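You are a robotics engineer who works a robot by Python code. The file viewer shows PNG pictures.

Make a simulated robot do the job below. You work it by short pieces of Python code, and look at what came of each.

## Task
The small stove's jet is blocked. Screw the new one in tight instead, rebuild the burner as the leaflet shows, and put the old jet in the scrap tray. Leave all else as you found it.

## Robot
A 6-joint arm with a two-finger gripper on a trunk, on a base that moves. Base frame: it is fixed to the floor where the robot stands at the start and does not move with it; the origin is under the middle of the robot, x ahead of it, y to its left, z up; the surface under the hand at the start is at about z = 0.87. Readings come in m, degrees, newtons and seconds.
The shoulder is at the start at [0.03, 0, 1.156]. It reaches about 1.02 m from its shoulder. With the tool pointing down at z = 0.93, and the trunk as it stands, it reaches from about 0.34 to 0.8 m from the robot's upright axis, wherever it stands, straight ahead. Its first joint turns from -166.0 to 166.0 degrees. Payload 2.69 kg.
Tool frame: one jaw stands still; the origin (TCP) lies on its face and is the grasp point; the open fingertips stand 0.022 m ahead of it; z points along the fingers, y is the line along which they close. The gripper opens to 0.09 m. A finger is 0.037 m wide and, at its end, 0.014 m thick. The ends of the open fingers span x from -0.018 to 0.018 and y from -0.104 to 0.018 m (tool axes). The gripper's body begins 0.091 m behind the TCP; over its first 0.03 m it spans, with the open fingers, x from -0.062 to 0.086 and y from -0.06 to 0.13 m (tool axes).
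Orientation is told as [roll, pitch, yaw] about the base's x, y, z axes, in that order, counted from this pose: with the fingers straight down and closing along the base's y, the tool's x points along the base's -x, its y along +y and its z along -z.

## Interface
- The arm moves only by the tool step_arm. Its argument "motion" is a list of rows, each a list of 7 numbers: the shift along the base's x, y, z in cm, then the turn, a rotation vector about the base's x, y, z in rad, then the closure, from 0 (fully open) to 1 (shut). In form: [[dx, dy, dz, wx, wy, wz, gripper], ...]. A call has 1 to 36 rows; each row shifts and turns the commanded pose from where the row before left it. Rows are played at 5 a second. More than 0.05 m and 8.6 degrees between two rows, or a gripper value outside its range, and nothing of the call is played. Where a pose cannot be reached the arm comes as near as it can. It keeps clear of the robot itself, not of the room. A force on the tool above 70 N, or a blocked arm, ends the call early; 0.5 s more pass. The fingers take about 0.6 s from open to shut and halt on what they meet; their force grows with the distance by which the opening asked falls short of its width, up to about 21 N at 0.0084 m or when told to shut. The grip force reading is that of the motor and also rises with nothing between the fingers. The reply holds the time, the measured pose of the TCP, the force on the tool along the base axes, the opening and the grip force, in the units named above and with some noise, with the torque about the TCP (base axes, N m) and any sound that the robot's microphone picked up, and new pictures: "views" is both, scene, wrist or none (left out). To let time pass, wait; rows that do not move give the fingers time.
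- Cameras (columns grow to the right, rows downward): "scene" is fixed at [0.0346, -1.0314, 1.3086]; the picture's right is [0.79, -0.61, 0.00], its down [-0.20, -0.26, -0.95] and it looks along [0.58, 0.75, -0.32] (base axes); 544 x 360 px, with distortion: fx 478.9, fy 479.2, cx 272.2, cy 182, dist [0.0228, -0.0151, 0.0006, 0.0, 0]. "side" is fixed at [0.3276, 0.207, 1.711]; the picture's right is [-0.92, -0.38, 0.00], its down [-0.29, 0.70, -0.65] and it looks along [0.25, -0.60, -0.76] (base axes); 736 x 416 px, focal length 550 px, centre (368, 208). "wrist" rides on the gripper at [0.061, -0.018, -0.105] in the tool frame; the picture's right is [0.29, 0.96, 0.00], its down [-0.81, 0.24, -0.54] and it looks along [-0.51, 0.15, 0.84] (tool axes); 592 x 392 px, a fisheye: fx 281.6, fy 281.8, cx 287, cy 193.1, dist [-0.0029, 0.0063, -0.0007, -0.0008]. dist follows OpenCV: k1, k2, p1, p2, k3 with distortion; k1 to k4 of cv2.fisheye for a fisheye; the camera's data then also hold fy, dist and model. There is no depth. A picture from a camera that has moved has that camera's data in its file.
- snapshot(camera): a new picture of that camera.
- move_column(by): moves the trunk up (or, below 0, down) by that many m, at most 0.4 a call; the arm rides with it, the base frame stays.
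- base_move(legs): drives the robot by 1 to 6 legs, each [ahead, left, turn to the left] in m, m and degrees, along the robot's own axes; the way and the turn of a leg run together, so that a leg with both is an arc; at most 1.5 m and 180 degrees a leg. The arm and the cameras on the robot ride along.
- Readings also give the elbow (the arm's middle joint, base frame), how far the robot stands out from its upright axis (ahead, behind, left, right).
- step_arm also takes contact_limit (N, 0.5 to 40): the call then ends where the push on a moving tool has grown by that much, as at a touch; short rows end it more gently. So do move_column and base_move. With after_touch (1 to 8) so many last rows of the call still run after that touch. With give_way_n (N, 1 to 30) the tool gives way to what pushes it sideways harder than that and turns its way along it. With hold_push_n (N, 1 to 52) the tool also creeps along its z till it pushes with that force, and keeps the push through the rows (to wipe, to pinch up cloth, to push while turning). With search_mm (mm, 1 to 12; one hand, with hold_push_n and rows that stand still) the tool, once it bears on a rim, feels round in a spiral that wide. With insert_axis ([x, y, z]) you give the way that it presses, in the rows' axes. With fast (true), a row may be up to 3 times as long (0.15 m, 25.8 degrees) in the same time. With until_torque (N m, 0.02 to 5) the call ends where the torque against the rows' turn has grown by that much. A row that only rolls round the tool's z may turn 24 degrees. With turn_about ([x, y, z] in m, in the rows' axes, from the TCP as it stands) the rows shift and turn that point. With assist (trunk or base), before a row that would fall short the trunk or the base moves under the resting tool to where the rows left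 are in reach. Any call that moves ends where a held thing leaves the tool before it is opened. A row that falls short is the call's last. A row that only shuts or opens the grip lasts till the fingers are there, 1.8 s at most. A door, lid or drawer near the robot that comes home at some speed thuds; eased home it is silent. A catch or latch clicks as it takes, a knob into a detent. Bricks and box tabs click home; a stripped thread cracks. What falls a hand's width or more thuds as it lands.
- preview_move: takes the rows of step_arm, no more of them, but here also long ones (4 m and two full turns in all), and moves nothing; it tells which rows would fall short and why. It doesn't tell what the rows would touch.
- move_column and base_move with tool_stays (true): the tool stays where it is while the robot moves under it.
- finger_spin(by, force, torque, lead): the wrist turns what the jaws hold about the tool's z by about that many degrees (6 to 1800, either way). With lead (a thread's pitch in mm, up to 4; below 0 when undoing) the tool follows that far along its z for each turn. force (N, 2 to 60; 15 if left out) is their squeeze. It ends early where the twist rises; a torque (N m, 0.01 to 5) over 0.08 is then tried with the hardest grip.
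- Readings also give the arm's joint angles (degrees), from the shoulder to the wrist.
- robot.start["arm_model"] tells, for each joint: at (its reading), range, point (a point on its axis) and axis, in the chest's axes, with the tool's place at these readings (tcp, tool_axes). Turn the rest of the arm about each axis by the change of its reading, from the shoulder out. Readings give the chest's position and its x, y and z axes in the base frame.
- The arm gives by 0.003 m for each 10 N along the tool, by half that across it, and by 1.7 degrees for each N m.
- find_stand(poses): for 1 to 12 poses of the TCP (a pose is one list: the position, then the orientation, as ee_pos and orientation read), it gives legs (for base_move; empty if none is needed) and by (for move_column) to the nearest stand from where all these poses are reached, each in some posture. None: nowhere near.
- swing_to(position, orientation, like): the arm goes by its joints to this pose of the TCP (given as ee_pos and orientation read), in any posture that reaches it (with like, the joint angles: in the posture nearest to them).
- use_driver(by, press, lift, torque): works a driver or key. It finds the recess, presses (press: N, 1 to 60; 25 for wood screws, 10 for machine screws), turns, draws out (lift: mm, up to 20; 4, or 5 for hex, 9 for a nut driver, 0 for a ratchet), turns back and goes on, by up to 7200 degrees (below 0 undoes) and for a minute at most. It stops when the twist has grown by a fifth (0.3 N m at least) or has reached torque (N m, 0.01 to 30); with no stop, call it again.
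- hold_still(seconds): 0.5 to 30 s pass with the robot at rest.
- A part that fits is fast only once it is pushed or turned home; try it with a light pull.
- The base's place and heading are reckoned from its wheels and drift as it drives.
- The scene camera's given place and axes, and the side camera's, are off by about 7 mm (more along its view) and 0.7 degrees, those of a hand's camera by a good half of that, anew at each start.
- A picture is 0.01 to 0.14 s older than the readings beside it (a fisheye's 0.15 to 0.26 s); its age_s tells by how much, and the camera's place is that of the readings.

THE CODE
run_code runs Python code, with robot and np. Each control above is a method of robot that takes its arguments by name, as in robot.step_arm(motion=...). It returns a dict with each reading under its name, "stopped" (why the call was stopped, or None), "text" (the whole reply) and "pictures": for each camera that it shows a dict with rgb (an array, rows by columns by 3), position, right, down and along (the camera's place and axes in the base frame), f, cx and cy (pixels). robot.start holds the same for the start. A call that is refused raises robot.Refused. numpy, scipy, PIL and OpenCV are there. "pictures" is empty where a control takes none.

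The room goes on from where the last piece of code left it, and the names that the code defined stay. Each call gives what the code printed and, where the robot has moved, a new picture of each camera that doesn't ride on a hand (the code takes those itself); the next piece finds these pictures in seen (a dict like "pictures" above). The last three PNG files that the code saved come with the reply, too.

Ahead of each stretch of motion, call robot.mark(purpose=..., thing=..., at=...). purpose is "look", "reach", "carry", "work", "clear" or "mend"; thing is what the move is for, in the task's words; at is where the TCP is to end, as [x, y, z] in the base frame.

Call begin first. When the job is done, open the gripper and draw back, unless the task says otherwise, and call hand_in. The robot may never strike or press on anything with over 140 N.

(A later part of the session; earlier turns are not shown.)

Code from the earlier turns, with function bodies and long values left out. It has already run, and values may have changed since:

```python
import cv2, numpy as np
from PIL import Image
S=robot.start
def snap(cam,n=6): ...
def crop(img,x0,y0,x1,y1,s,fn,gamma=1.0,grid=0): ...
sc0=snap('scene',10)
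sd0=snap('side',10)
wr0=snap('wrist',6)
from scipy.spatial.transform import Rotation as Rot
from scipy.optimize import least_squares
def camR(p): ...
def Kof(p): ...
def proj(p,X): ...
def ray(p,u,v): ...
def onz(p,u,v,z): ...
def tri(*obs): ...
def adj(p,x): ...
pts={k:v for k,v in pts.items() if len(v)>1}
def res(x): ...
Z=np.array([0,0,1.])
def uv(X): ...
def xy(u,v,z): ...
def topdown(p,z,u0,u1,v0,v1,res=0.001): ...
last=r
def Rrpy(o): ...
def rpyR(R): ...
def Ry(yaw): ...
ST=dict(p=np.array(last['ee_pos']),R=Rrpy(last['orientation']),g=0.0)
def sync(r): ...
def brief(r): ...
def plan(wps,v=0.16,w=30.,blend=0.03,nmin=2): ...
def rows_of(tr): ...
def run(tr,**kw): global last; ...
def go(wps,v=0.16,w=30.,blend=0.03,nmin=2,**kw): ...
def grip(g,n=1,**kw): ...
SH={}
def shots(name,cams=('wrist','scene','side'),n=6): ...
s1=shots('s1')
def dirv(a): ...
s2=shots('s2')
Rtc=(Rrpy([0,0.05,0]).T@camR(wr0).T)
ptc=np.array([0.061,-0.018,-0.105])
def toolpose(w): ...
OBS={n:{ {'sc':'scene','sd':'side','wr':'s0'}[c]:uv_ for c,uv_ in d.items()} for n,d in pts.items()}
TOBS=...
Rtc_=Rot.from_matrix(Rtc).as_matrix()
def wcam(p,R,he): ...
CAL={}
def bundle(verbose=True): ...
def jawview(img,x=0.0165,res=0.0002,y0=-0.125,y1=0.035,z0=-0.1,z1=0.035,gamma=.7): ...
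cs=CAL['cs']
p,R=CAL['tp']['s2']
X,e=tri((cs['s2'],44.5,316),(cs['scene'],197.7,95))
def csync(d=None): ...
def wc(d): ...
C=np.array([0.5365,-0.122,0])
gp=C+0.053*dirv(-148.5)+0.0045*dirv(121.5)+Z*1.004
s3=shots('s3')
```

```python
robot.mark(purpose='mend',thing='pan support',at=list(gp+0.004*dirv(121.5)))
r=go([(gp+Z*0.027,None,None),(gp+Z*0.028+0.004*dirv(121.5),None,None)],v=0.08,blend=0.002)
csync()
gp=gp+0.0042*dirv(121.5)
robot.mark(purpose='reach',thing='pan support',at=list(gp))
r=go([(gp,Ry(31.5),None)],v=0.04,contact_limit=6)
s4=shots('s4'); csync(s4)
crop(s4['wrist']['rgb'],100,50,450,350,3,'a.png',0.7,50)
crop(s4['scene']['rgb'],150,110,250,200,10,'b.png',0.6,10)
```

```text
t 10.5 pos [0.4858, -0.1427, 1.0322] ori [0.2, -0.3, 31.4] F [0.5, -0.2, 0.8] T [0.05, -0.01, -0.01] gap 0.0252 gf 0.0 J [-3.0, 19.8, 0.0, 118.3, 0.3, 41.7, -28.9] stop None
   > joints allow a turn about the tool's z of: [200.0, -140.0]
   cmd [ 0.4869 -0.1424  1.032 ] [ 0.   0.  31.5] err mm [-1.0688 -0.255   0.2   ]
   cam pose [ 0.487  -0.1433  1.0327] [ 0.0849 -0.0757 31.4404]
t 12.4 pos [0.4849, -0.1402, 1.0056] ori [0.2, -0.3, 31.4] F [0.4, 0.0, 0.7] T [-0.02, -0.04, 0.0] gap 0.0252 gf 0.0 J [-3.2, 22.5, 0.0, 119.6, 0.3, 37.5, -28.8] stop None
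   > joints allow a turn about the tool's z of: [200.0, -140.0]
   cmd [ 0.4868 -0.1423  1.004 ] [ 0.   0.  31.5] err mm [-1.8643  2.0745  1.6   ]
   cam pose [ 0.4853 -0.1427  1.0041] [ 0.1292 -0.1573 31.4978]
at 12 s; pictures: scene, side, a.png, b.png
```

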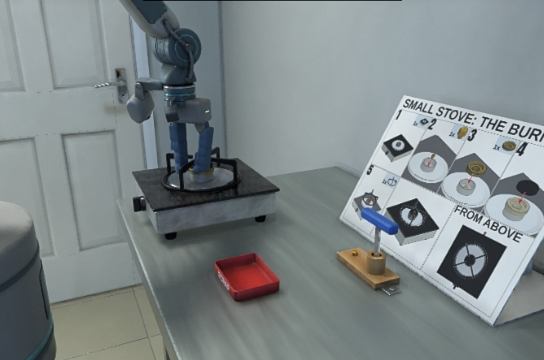

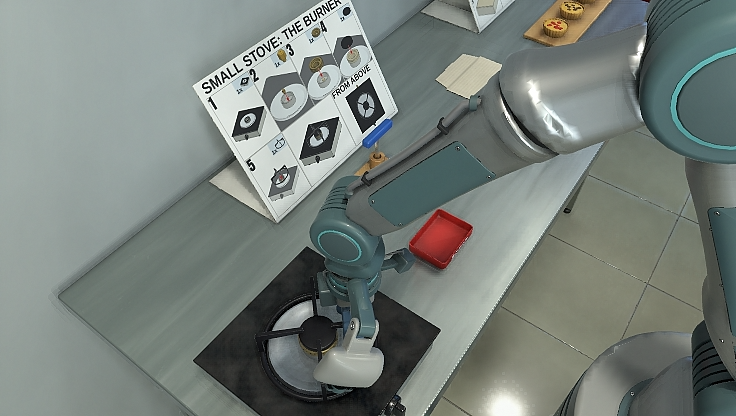

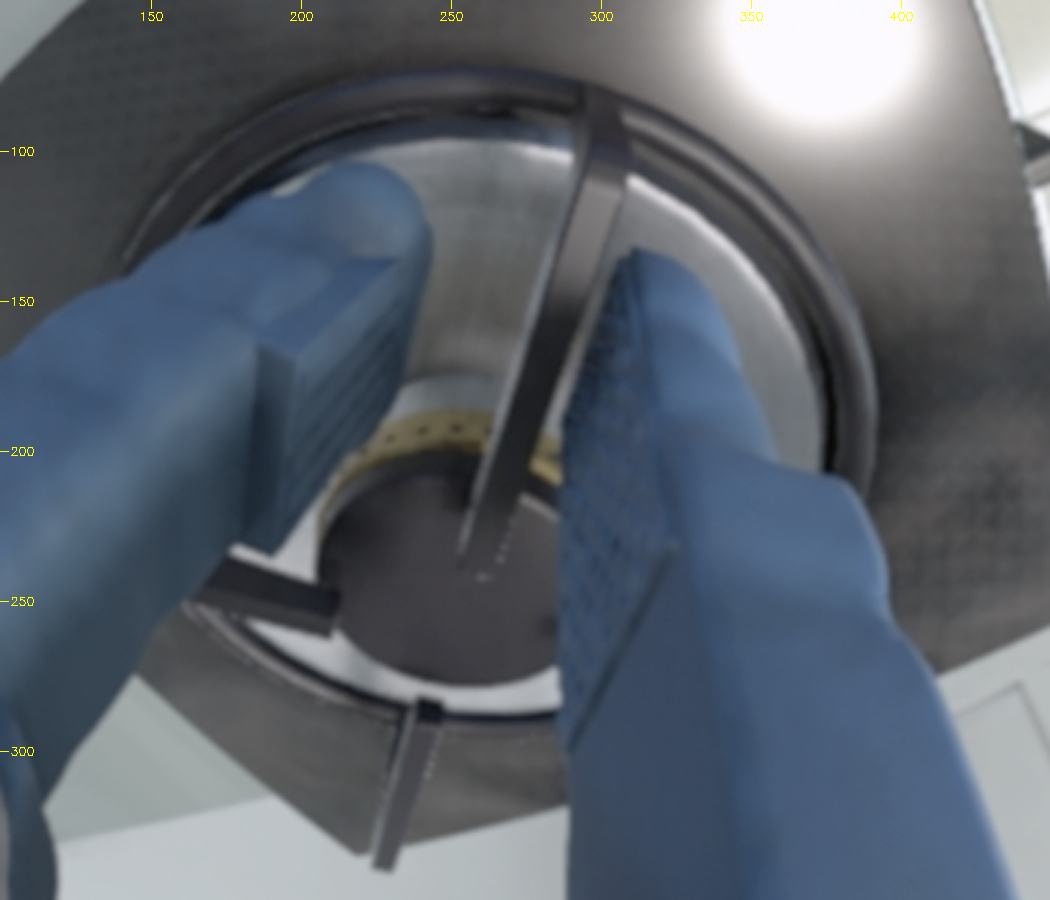

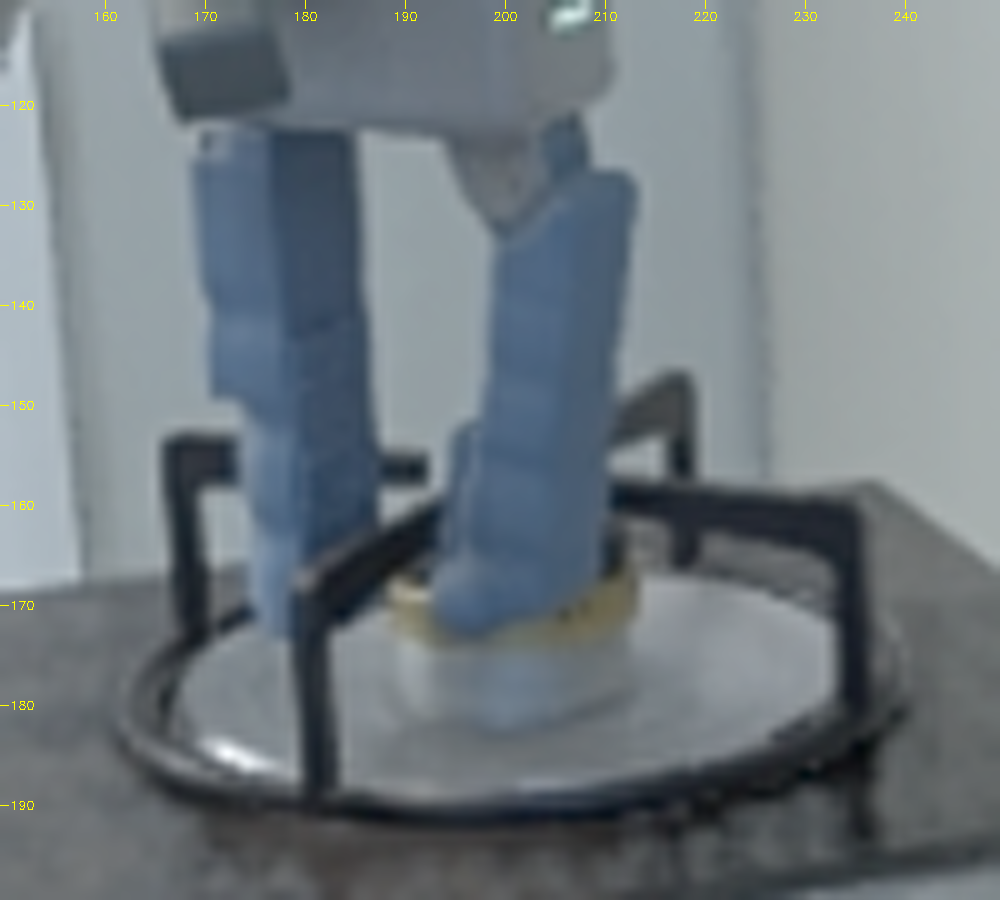

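```python
ptc=np.array([0.061,-0.0194,-0.105]); CAL['he'][1]+=0.0014
def meas(d=None,r=None):
    w=d['wrist'] if d else robot.snapshot(camera='wrist')['pictures']['wrist']
    r=r or (d.get('r') if d else last)
    p,R=toolpose(w)
    if r is not None:
        p=(p+np.array(r['ee_pos']))/2; R=Rot.from_matrix([R,Rrpy(r['orientation'])]).mean().as_matrix()
    return p,R
def fuse(d=None,k=0.5):
    p,R=meas(d); print('   meas',p,rpyR(R),'diff mm',(p-ST['p'])*1000)
    ST['p']=ST['p']+k*(p-ST['p']); ST['R']=Rot.from_rotvec(k*Rot.from_matrix(R@ST['R'].T).as_rotvec()).as_matrix()@ST['R']
    if d is not None: d['pose']=(ST['p'].copy(),ST['R'].copy())
fuse(s4,1.0)
PS_grasp=ST['p']-0.003*dirv(121.5); print(PS_grasp)
robot.mark(purpose='reach',thing='pan support',at=list(PS_grasp))
R=ST['R']
r=run([(ST['p']-0.0015*dirv(121.5),R,0.82),(PS_grasp,R,0.9),(PS_grasp,R,1.0),(PS_grasp,R,1.0),(PS_grasp,R,1.0)])
PS_R=R.copy()
s5=shots('s5')
robot.mark(purpose='carry',thing='pan support',at=[0.33,-0.62,0.925])
r=go([(PS_grasp+Z*0.065,None,None)],v=0.07)
s6=shots('s6')
Image.fromarray(np.hstack([crop(s5['wrist']['rgb'],100,50,450,350,2,None,0.7,50),crop(s6['wrist']['rgb'],100,50,450,350,2,None,0.7,50)])).save('a.png')
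crop(s6['scene']['rgb'],150,100,250,200,10,'b.png',0.6,10)
```

```text
meas [ 0.4847 -0.1409  1.0049] [ 0.1646 -0.2286 31.4489] diff mm [-0.5806  1.8616  0.7472]
[ 0.4863 -0.1434  1.0049]
t 13.6 pos [0.4858, -0.142, 1.0035] ori [0.3, -0.2, 31.3] F [-1.1, -0.6, 0.6] T [0.04, 0.0, -0.04] gap 0.0059 gf 20.7 J [-2.9, 22.8, 0.0, 119.3, 0.4, 37.8, -29.1] stop None
   > mean force: [-0.52, 0.41, 0.54]
   > joints allow a turn about the tool's z of: [200.0, -140.0]
   cmd [ 0.4863 -0.1434  1.0049] [ 0.1646 -0.2286 31.4489] err mm [-0.5166  1.4258 -1.3559]
t 15.4 pos [0.4873, -0.1425, 1.0683] ori [0.2, 0.3, 31.4] F [0.0, 0.1, -4.1] T [-0.09, 0.17, -0.01] gap 0.0059 gf 20.8 J [-2.9, 16.8, 0.0, 116.0, 0.1, 47.4, -28.9] stop None
   > joints allow a turn about the tool's z of: [200.0, -140.0]
   cmd [ 0.4863 -0.1434  1.0699] [ 0.1646 -0.2286 31.4489] err mm [ 0.9834  0.9258 -1.5559]
at 15 s; pictures: scene, side, a.png, b.png
```

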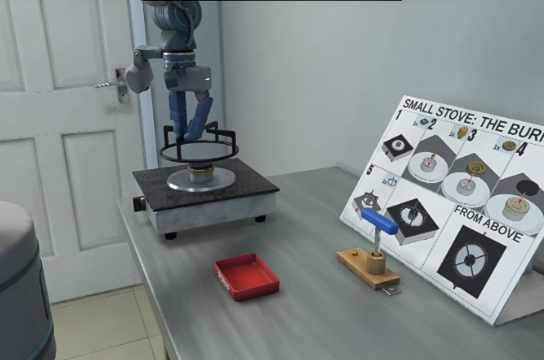

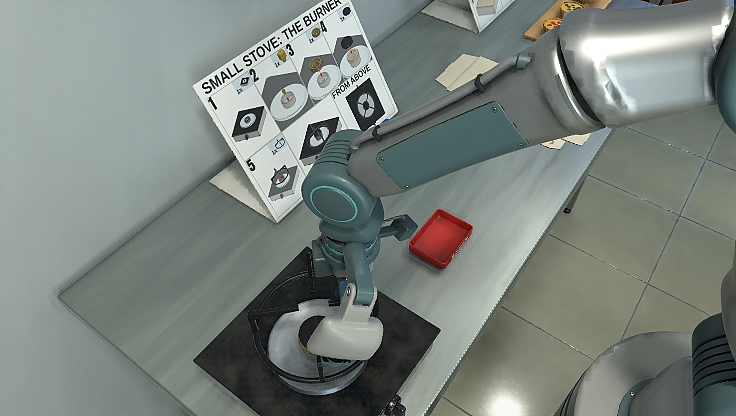

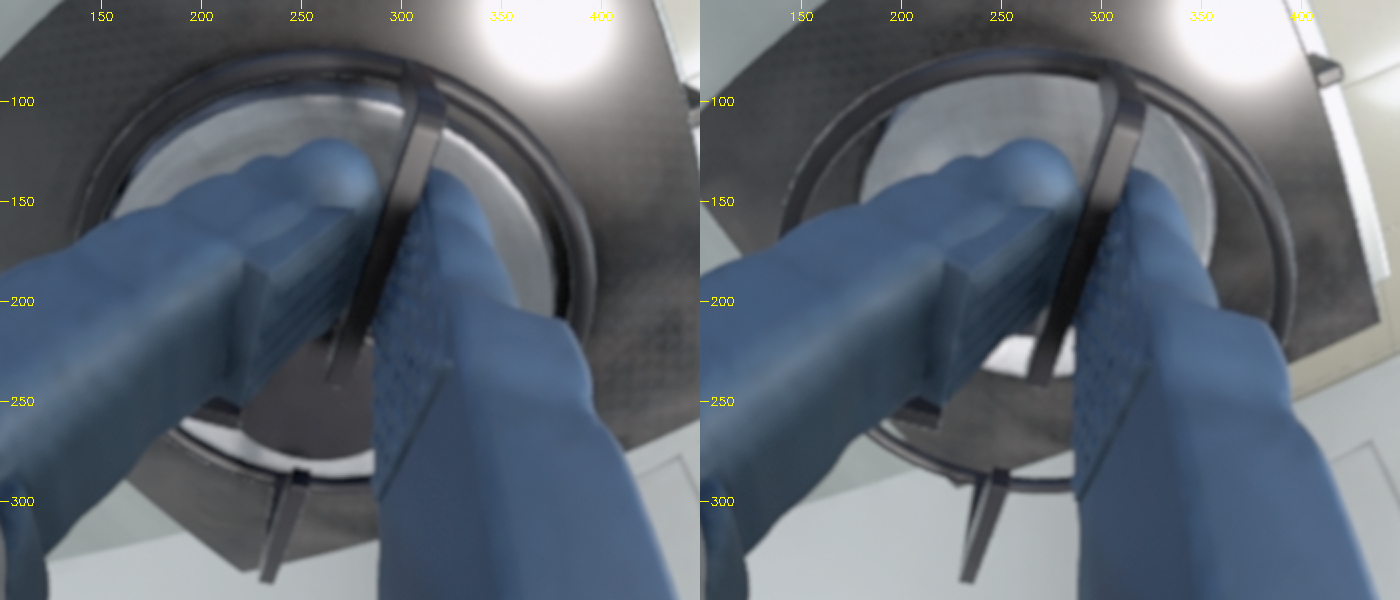

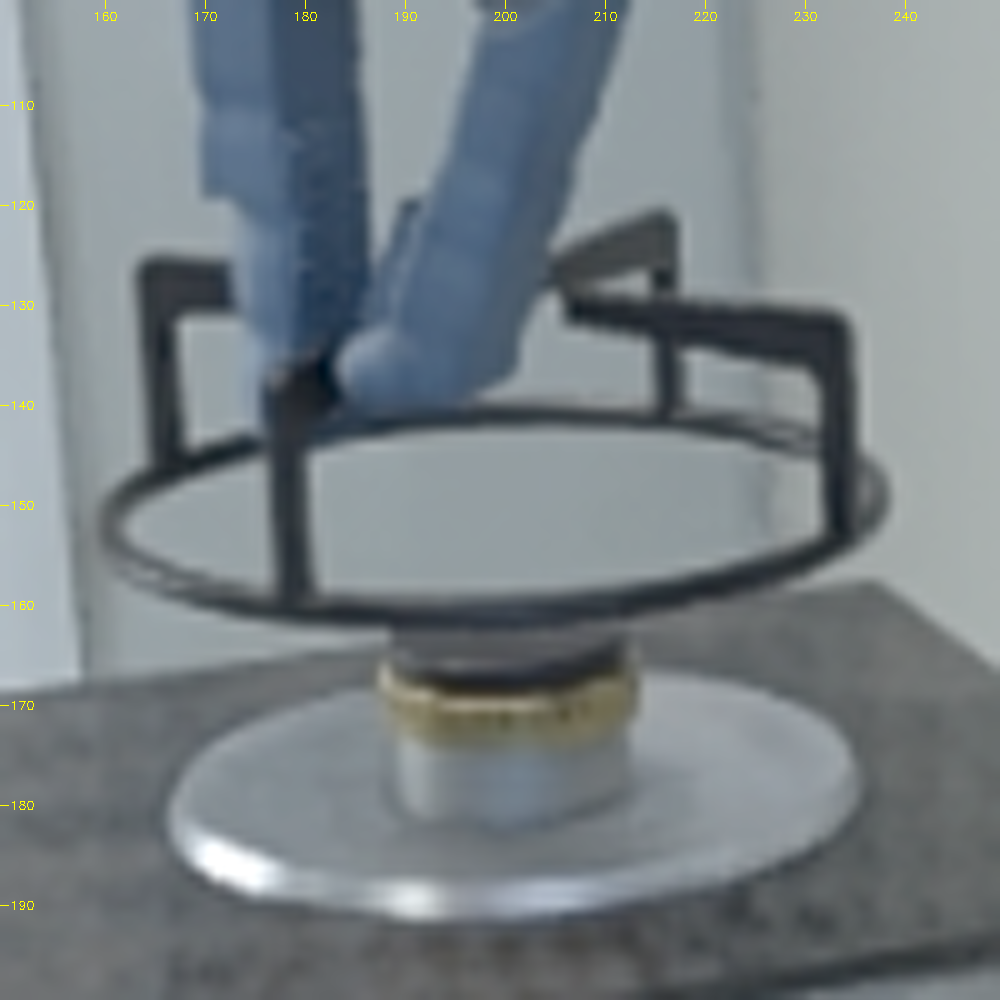

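```python
off=(PS_grasp-C)*[1,1,0]
park=xy(0.51,-0.51,0)
robot.mark(purpose='carry',thing='pan support',at=list(park+off+Z*0.927))
r=go([(np.array([0.50,-0.23,1.075])+off,None,None),(park+off+Z*0.99,None,None),(park+off+Z*0.936,None,None)],v=0.17,blend=0.05)
r=go([(park+off+Z*0.922,None,None)],v=0.02,contact_limit=3.5)
s7=shots('s7'); print(meas(s7))
crop(s7['wrist']['rgb'],0,0,592,392,2,'a.png',0.7,50)
```

```text
t 21.1 pos [0.3249, -0.6394, 0.9356] ori [0.1, -0.1, 31.3] F [-0.8, 0.6, -3.7] T [-0.15, 0.16, 0.03] gap 0.0059 gf 19.7 J [57.7, 39.7, 0.0, 101.5, 0.0, 38.6, -89.5] stop None
   > joints allow a turn about the tool's z of: [260.0, -80.0]
   cmd [ 0.3245 -0.6377  0.936 ] [ 0.1646 -0.2286 31.4489] err mm [ 0.3808 -1.6967 -0.4   ]
t 22.7 pos [0.3252, -0.6389, 0.9244] ori [0.1, -0.2, 31.3] F [-0.5, 0.1, -2.4] T [-0.02, 0.02, 0.0] gap 0.0057 gf 20.2 J [57.8, 40.9, 0.0, 101.4, 0.1, 37.5, -89.6] stop stopped in row 6: the force on the tool changed by as much as was asked; the commanded pose now lies on the row's line, as far along as the tool got
   > joints allow a turn about the tool's z of: [260.0, -80.0]
   > stopped in row 6: the force on the tool changed by as much as was asked; the commanded pose now lies on the row's line, as far along as the tool got
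   cmd [ 0.3245 -0.6377  0.922 ] [ 0.1646 -0.2286 31.4489] err mm [ 0.6808 -1.1967  2.4   ]
(array([ 0.3253, -0.6387,  0.9246]), array([[-0.8534, -0.5213,  0.001 ],
       [-0.5213,  0.8534,  0.0016],
       [-0.0017,  0.0009, -1.    ]]))
at 23 s; pictures: scene, side, a.png
```

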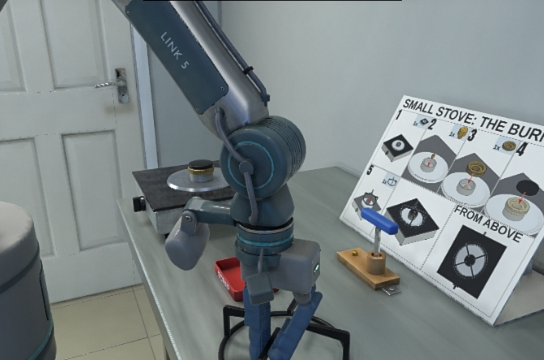

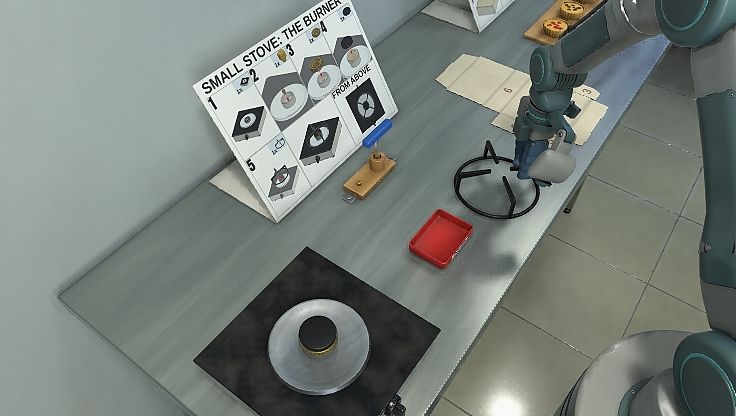

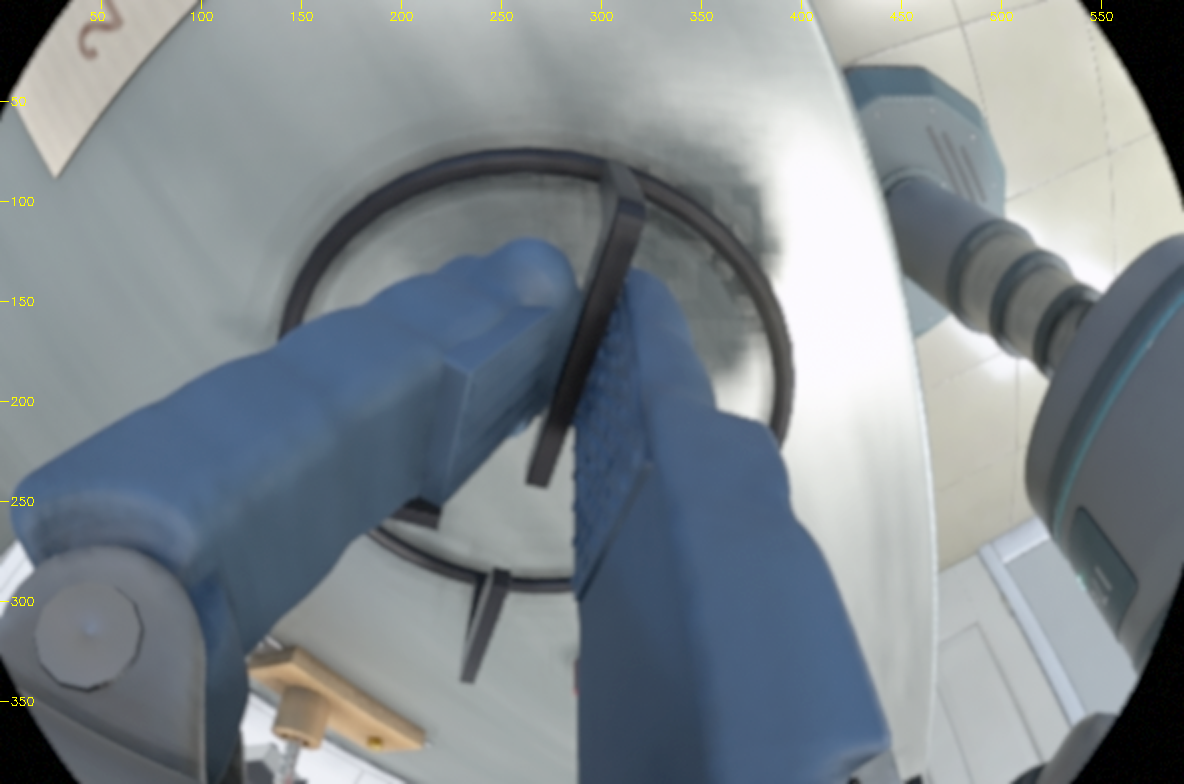

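```python
PS_park=meas(s7)[0]; fuse(s7,1.0)
def circ(c,r,n=90):
    t=np.linspace(0,2*np.pi,n); return np.stack([c[0]+r*np.cos(t),c[1]+r*np.sin(t),np.full(n,c[2])],1)
def overlay(img,cam,box,s,curves,gamma=.7,grid=10):
    x0,y0,x1,y1=box; a=crop(img,x0,y0,x1,y1,s,None,gamma,grid)
    cols=[(255,0,0),(0,255,0),(0,128,255),(255,0,255),(0,255,255),(255,128,0)]
    for i,cv in enumerate(curves):
        for q in proj(cam,cv): cv2.circle(a,(int((q[0]-x0+.5)*s),int((q[1]-y0+.5)*s)),1,cols[i%6],-1)
    return a
def save(fn,*ims):
    h=max(i.shape[0] for i in ims); Image.fromarray(np.hstack([np.pad(i,((0,h-i.shape[0]),(0,4),(0,0))) for i in ims])).save(fn)
cs=CAL['cs']
scA=snap('scene',20); sdA=snap('side',20)
cur=[circ([.5364,-.1216,.988],.0265,40),circ([.5364,-.1216,.982],.0285,40),circ([.5364,-.1216,.972],.0285,40),circ([.5364,-.1216,.949],.078,60)]
save('a.png',overlay(scA['rgb'],cs['scene'],(180,150,222,192),18,[]),overlay(scA['rgb'],cs['scene'],(180,150,222,192),18,cur))
save('b.png',overlay(sdA['rgb'],cs['side'],(290,308,346,364),13,[]),overlay(sdA['rgb'],cs['side'],(290,308,346,364),13,cur))
CAL['he'][1]-=0.0
save('c.png',overlay(s4['wrist']['rgb'],wcam(*s4['pose'],CAL['he']),(190,160,310,290),6,cur),overlay(s2['wrist']['rgb'],wc(s2),(210,120,320,230),6,cur))
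```

```text
meas [ 0.3253 -0.6387  0.9246] [ 0.0504 -0.0958 31.4206] diff mm [0.0628 0.1685 0.1956]
at 23 s; pictures: a.png, b.png, c.png
```

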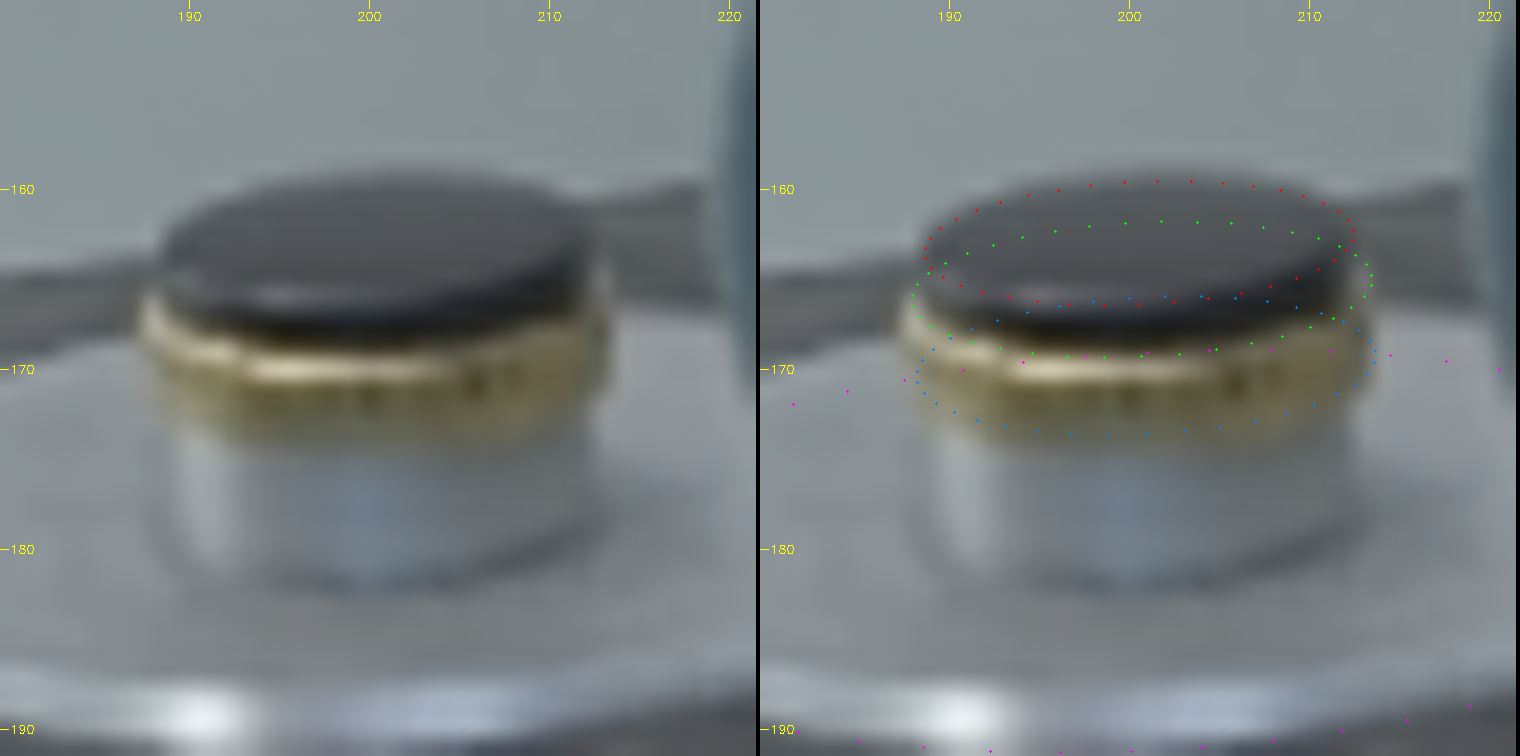

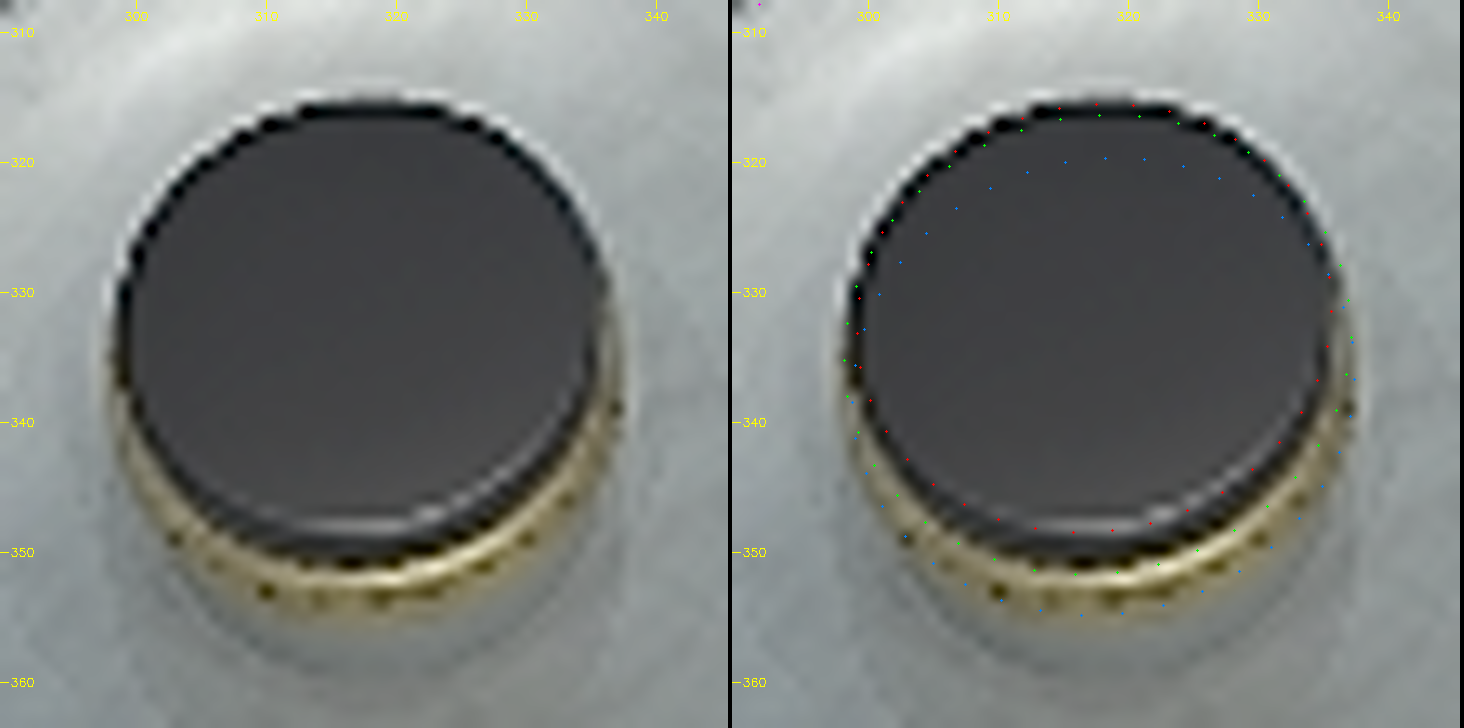

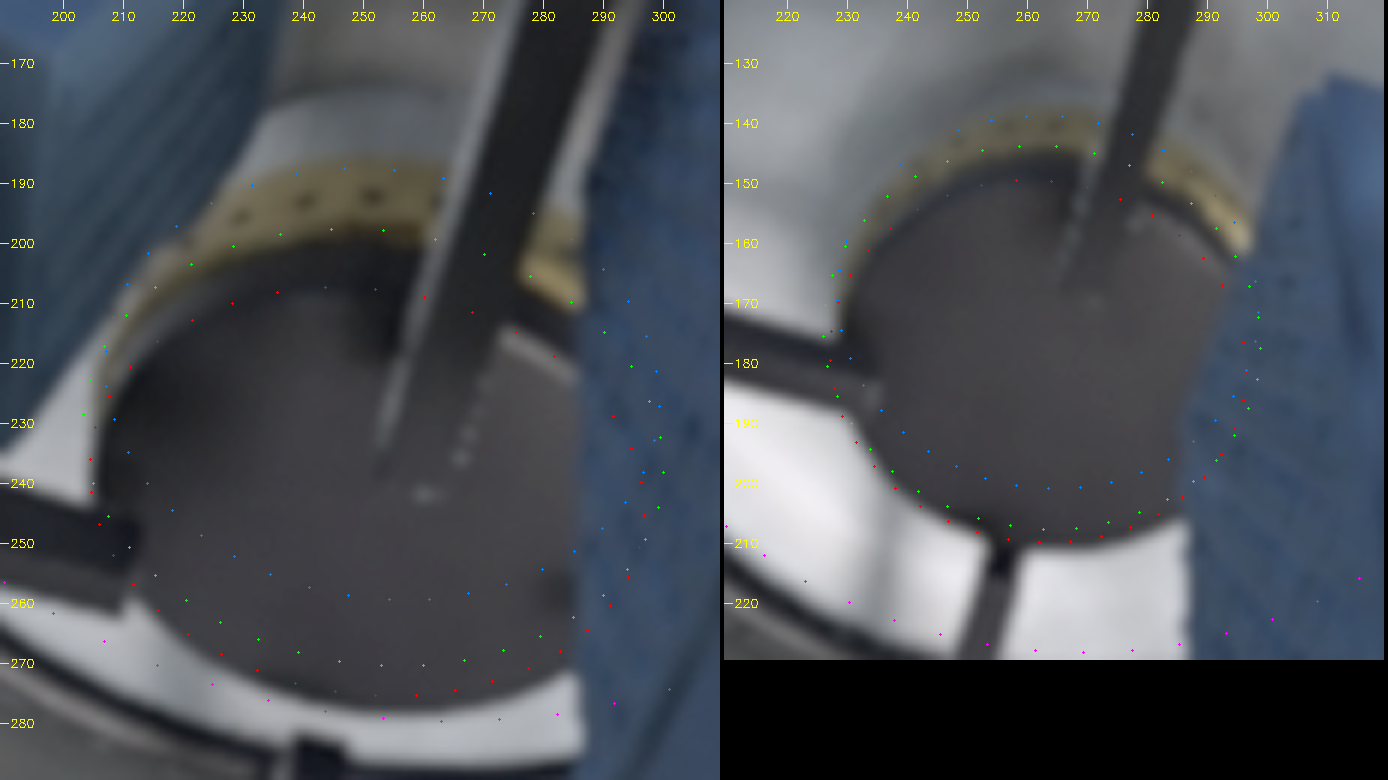

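```python
tc=wcam(np.zeros(3),np.eye(3),CAL['he'])
def seg(a,b,n=25): return np.linspace(a,b,n)
cur=[seg([-.032,0,0.0005],[.036,0,.0005]),seg([-.032,-.006,.0005],[.036,-.006,.0005]),seg([-.032,-.006,.007],[.03,-.006,.012]),
     np.vstack([seg([.0155,0,-.045],[.0155,0,.022]),seg([.0155,0,.022],[-.0155,0,.022]),seg([-.0155,0,-.045],[-.0155,0,.022])])]
save('a.png',overlay(s7['wrist']['rgb'],tc,(200,70,350,260),5,cur),overlay(s7['wrist']['rgb'],tc,(200,70,350,260),5,[]))
save('b.png',overlay(s4['wrist']['rgb'],tc,(150,90,260,250),6,[]),overlay(s2['wrist']['rgb'],tc,(90,70,200,230),6,[]))
save('c.png',overlay(s2['scene']['rgb'],tc,(165,85,225,150),12,[]),overlay(scA['rgb'],tc,(240,280,330,360),9,[]))
```

```text
at 23 s; pictures: a.png, b.png, c.png
```

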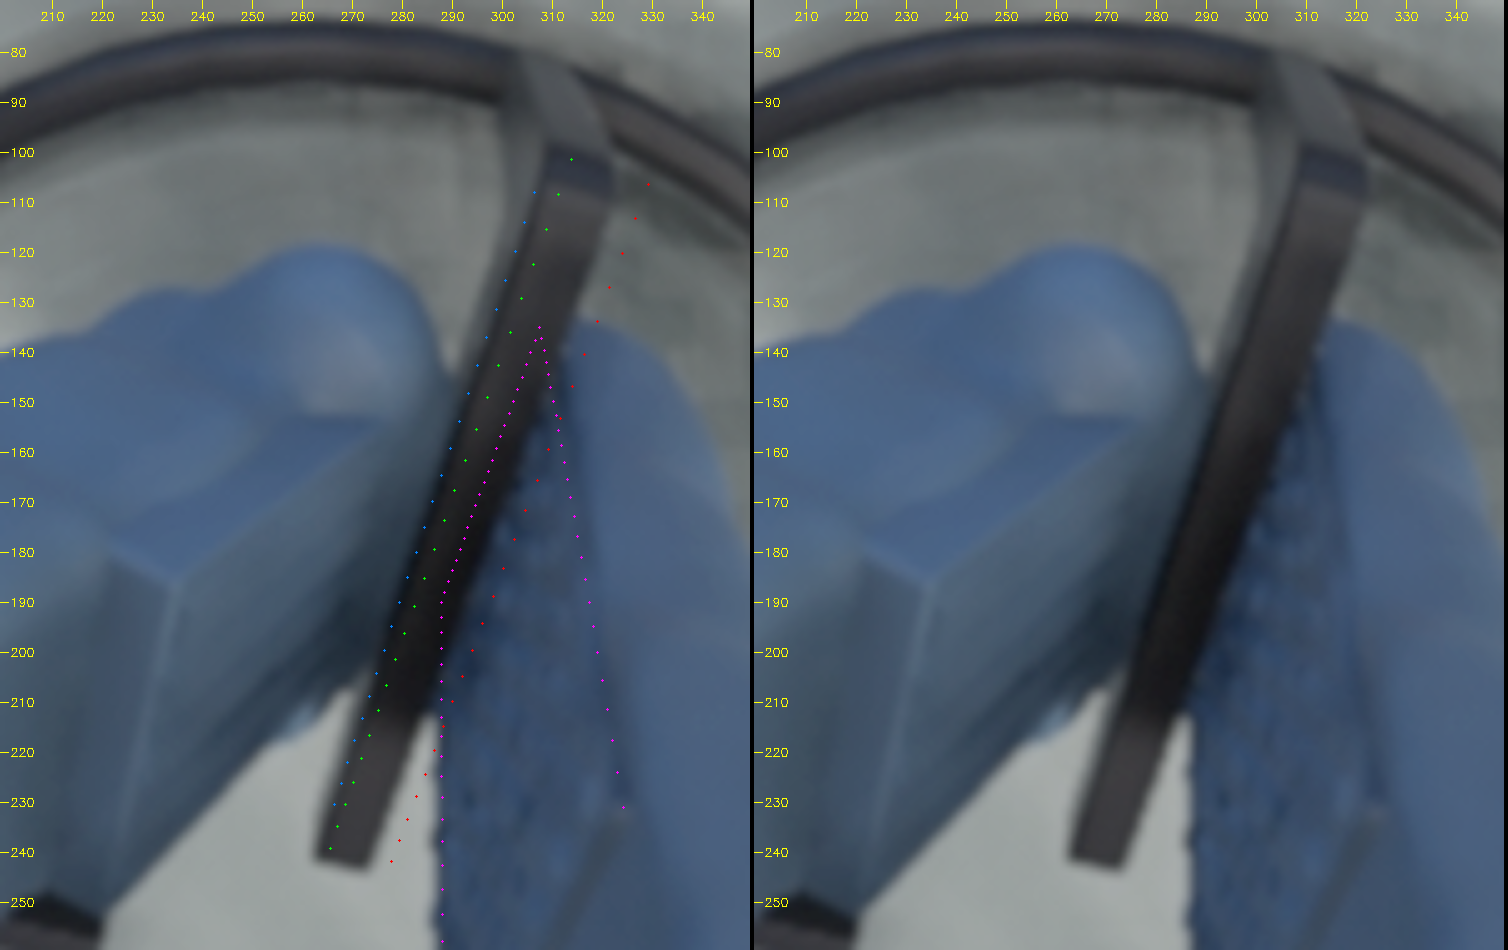

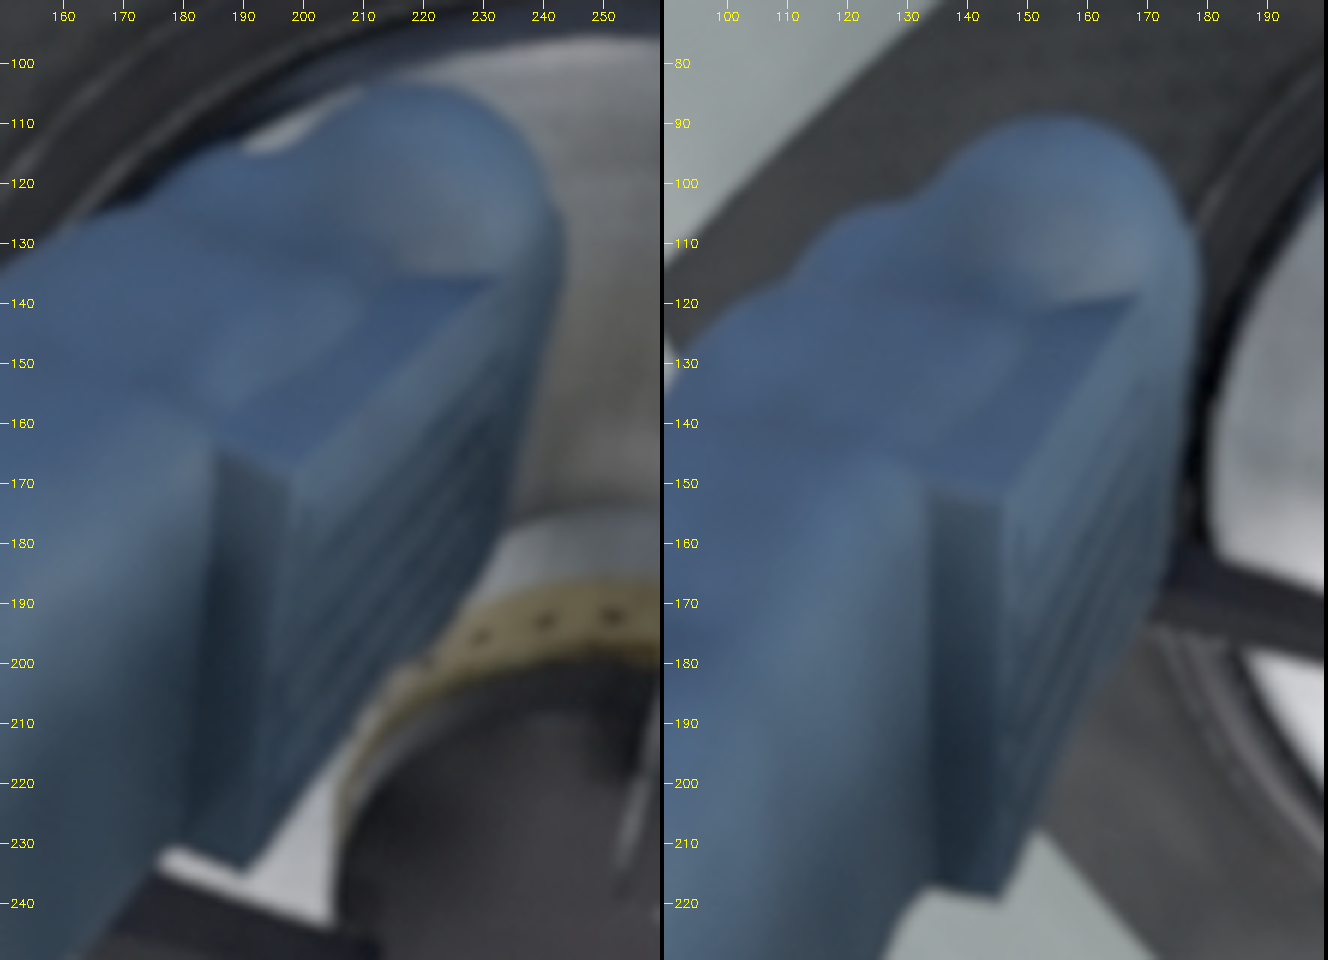

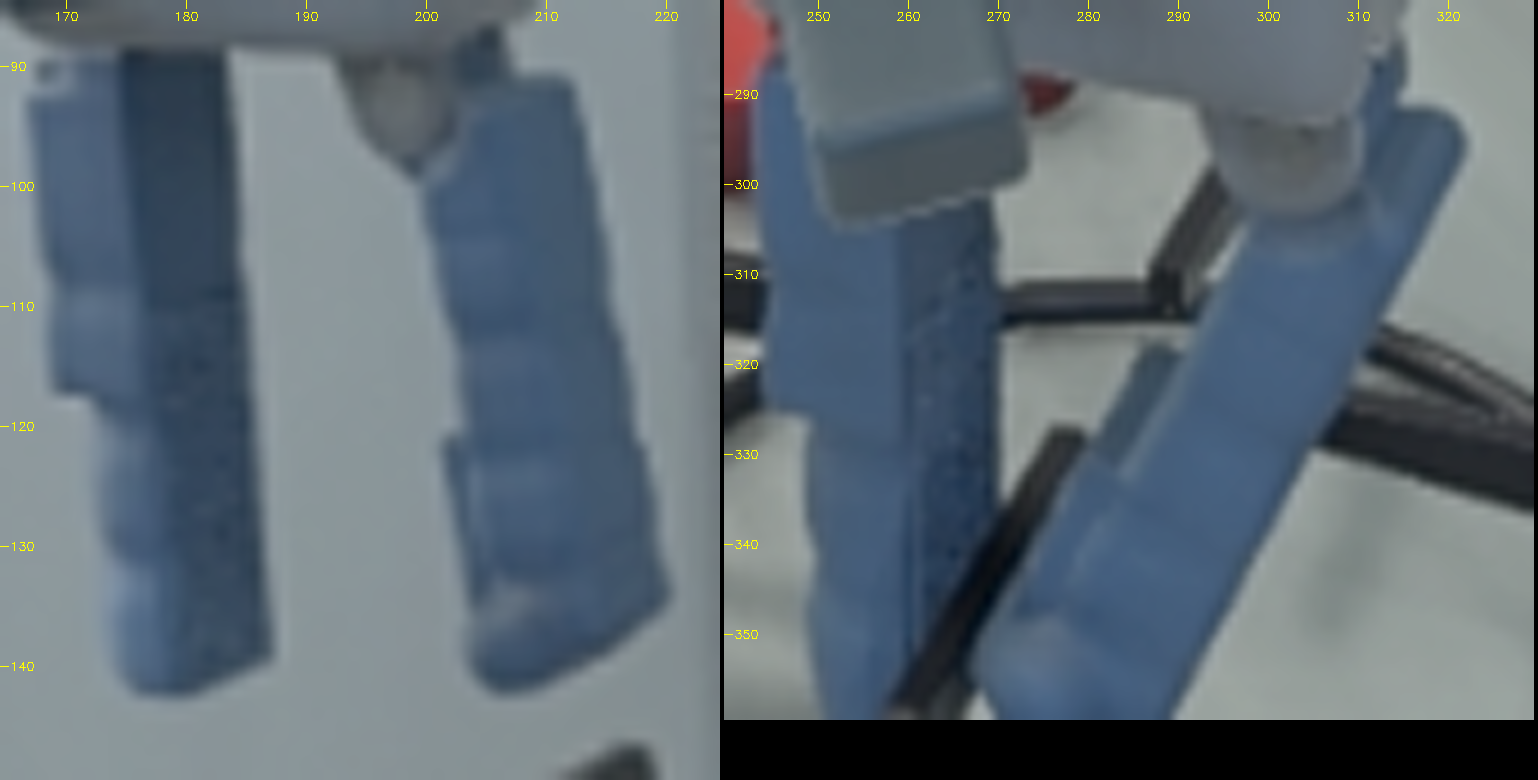

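```python
OBS['a4o']['s4']=(227,340); OBS['a1i']['s4']=(211.5,258); OBS['a2i']['s4']=(258.5,241.5); OBS['stoveFL']['s4']=(219,334.5)
OBS['a4i']['s4']=(243,289.5); OBS['a4i']['s2']=(256.3,214.5)
OBS['jet']['s7']=(187.5,371); OBS['bNR']['s7']=(147.5,328.5)
TOBS=[t for t in TOBS if not(t[2]=='scene' and t[0]=='tip' and t[1]==1)]
TOBS+=[('tip',1,'scene','s2',(179.7,142.3))]
PADY=0.0017
def basepose(s):
    d=SH[s]
    return meas(d) if d.get('r') else toolpose(d['wrist'])
SH['s0']['r']=S
def bundle(verbose=True,showP=True):
    shotsn=sorted({c for d in OBS.values() for c in d if c not in('scene','side')}|{t[3] for t in TOBS if t[3]})
    nm=list(OBS); base={s:basepose(s) for s in shotsn}
    def unpack(x):
        cs={'scene':adj(sc0,x[:6]),'side':adj(sd0,x[6:12])}; he=x[12:18]; tp={}
        for i,s in enumerate(shotsn):
            d=x[22+6*i:28+6*i]; p,R=base[s]; tp[s]=(p+d[:3],Rot.from_rotvec(d[3:]).as_matrix()@R); cs[s]=wcam(*tp[s],he)
        return cs,he,x[18:22],tp,x[22+6*len(shotsn):].reshape(-1,3)
    def res(x,lab=None):
        cs,he,pad,tp,X=unpack(x)
        r=[x[0:3]/.005,x[3:6]/.008,x[6:9]/.005,x[9:12]/.008,he[:3]/.003,he[3:]/.005,(pad-[.016,.0215,-.045,PADY])/[.001,.0007,.01,.0004]]
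        for i,s in enumerate(shotsn):
            d=x[22+6*i:28+6*i]; r.append(d/([.004,.004,.0007,.002,.002,.006] if s=='s0' else [.0006]*3+[.0018]*3))
        for n,Pn in zip(nm,X):
            for c,u_ in OBS[n].items():
                e=proj(cs[c],Pn)[0]-u_; r.append(e/(.5 if c in('scene','side') else .8))
                if lab is not None: lab.append((n,c,e))
        for k,sx,c,s,u_ in TOBS:
            T=np.array([sx*pad[0],pad[3],pad[1] if k=='tip' else pad[2]]) if isinstance(k,str) else np.array(k)
            if c=='wrist': e=proj(wcam(np.zeros(3),np.eye(3),he),T)[0]-u_
            else: e=proj(cs[c],tp[s][0]+tp[s][1]@T)[0]-u_
            r.append(e/(1.0 if c=='wrist' else .6))
            if lab is not None: lab.append((k,c,s,sx,e))
        return np.concatenate(r)
    x0=np.r_[np.zeros(18),.016,.022,-.045,PADY,np.zeros(6*len(shotsn))]
    cs=unpack(np.r_[x0,np.zeros(3)])[0]
    X0=np.array([tri(*[(cs[c],*u_) for c,u_ in OBS[n].items()])[0] for n in nm])
    o=least_squares(res,np.r_[x0,X0.ravel()],loss='soft_l1',x_scale=.001,max_nfev=40)
    cs,he,pad,tp,X=unpack(o.x); lab=[]; res(o.x,lab)
    CAL.update(cs=cs,he=he,pad=pad,tp=tp,P=dict(zip(nm,X)))
    if verbose:
        print('scene',o.x[:6],'\nside',o.x[6:12],'\nhe',he,'pad',pad)
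        for i,s in enumerate(shotsn): print(s,o.x[22+6*i:28+6*i])
        for l in lab:
            if np.abs(l[-1]).max()>1.2: print('resid',l)
        if showP:
            for n in nm: print(n,CAL['P'][n])
bundle()
cs=CAL['cs']; tc=wcam(np.zeros(3),np.eye(3),CAL['he'])
sil={.0546:[(135,99),(143,92),(155,88.5),(166,92),(174,101),(178.5,113),(178.5,125),(176.5,145),(174,165),(170,173),(163,183)],
.0252:[(200,110),(208,104.5),(218,103),(230,107),(238,115),(243,126),(243.5,135),(241,148),(233,179),(227,190)],
.0057:[(245,125),(254,120),(264,118.3),(276,122),(284,131),(288,142),(270,207),(259,216.5)]}
scs=[(203.7,139),(205,141.7),(207.5,142.3),(212,140.7),(217,137),(220.3,134.5)]
def dseg(o_,d,c,hl):
    Pp=c+np.outer(np.linspace(-hl,hl,81),[1,0,0])-o_
    return np.linalg.norm(np.cross(Pp,d),axis=1).min()
def f(x):
    rc,hl=x[:2]; r=[]
    for i,(g,ps) in enumerate(sil.items()):
        c=np.array([0,x[2+2*i],x[3+2*i]])
        r+=[(dseg(tc['position'],ray(tc,*q),c,hl)-rc)/.0004 for q in ps]
        r.append((c[1]+g+rc)/.0015)
        if i==0:
            p,R=CAL['tp']['s2']; r+=[(dseg(R.T@(cs['scene']['position']-p),R.T@ray(cs['scene'],*q),c,hl)-rc)/.001 for q in scs]
    return r
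o2=least_squares(f,[.008,.012,-.062,.012,-.033,.01,-.014,.007],x_scale=.001); print(o2.x,np.round(o2.fun,1))
```

```text
scene [-0.0023 -0.0002 -0.0074 -0.001   0.0104 -0.0034] 
side [-0.0034  0.      0.0025 -0.0019  0.0039 -0.0043] 
he [-0.0048 -0.0011  0.0054 -0.0027  0.0001 -0.0022] pad [ 0.0152  0.0213 -0.0457  0.0017]
s0 [-0.0001  0.0001  0.0001  0.001   0.0012 -0.0003]
s1 [ 0.      0.0002  0.      0.0006 -0.0005  0.0003]
s2 [ 0.0001 -0.      0.0001 -0.0007 -0.0005  0.0001]
s4 [-0.0001 -0.     -0.0002 -0.     -0.     -0.    ]
s7 [ 0.0001 -0.0001  0.0001 -0.0002 -0.0001 -0.0002]
resid ('bNR', 's7', array([-1.3636,  0.6268]))
resid ('tNL', 's0', array([0.2707, 1.8705]))
resid ('a3o', 'scene', array([ 1.2529, -0.2338]))
resid ('tip', 'wrist', None, -1, array([1.312 , 0.6576]))
stoveNR [ 0.3739 -0.2126  0.9497]
stoveFR [ 0.6341 -0.2761  0.9506]
stoveFL [ 0.695  -0.0246  0.9515]
stoveNL [0.4343 0.0395 0.9496]
cap [ 0.5345 -0.119   0.9894]
bNL [ 0.6132 -0.4735  0.8851]
bFL [ 0.6613 -0.4835  0.8848]
bNR [ 0.5846 -0.5898  0.8844]
bFR [ 0.6319 -0.6012  0.8851]
jet [ 0.632  -0.5002  0.89  ]
tube [ 0.6177 -0.5616  0.9163]
handle [ 0.6184 -0.5624  0.9785]
tNL [ 0.412  -0.3724  0.8915]
tFL [ 0.4849 -0.391   0.8924]
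tFR [ 0.4601 -0.4938  0.8916]
tNR [ 0.386  -0.4756  0.8909]
lTL [ 0.889  -0.3871  1.1369]
lBL [ 0.743  -0.3519  0.8775]
lBR [ 0.6428 -0.7601  0.8749]
a1o [ 0.5791 -0.1934  1.0052]
a2o [ 0.4607 -0.1654  1.0017]
a2i [ 0.5173 -0.1296  1.005 ]
a3o [ 0.4898 -0.0471  1.0048]
a3i [ 0.5235 -0.102   1.0062]
a4o [ 0.609  -0.0738  1.0052]
a4i [ 0.5511 -0.1087  1.0053]
a1i [ 0.5448 -0.1364  1.005 ]
[ 0.011   0.0118 -0.0651  0.0064 -0.037   0.0083 -0.0175  0.0033] [ 0.1  1.1  2.2  1.4 -0.2 -0.1  0.9  1.5  1.2 -1.7 -1.6  0.4 -0.8  0.1 -1.  -2.1 -3.4  2.2 -0.3  0.4  0.3 -0.5 -1.  -0.2  0.6  1.3  0.6 -1.8 -0.5
 -1.  -0.5  0.3  0.5 -0.5 -0.8  0.1 -0.5 -0.5]
at 23 s; pictures: none, as the robot has not moved
```

```python
p,R=CAL['tp']['s2']
def T2W(T,p=p,R=R): return p+np.array(T)@R.T
def tcirc(x,y,z,r): 
    t=np.linspace(0,2*np.pi,24); return np.stack([np.full(24,x),y+r*np.cos(t),z+r*np.sin(t)],1)
for nm_,(yc,zc,rc,hl) in dict(a=(-.0635,.010,.009,.014)).items():
    cur=[tcirc(hl,yc,zc,rc),tcirc(-hl,yc,zc,rc),np.vstack([seg([.0155,.0017,-.045],[.0155,.0017,.0213]),seg([.0155,.0017,.0213],[-.0155,.0017,.0213]),seg([-.0155,.0017,-.045],[-.0155,.0017,.0213])])]
    save('a.png',overlay(s2['scene']['rgb'],cs['scene'],(168,112,225,150),16,[T2W(c) for c in cur]),overlay(s2['wrist']['rgb'],tc,(110,70,200,200),5,cur))
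p1,R1=CAL['tp']['s1']
cur=[tcirc(.014,-.099,-.004,.009),tcirc(-.014,-.099,-.004,.009)]
save('b.png',overlay(s1['scene']['rgb'],cs['scene'],(160,70,225,120),12,[T2W(c,p1,R1) for c in cur]),overlay(s1['wrist']['rgb'],tc,(20,70,110,200),5,cur))
```

```text
at 23 s; pictures: a.png, b.png
```

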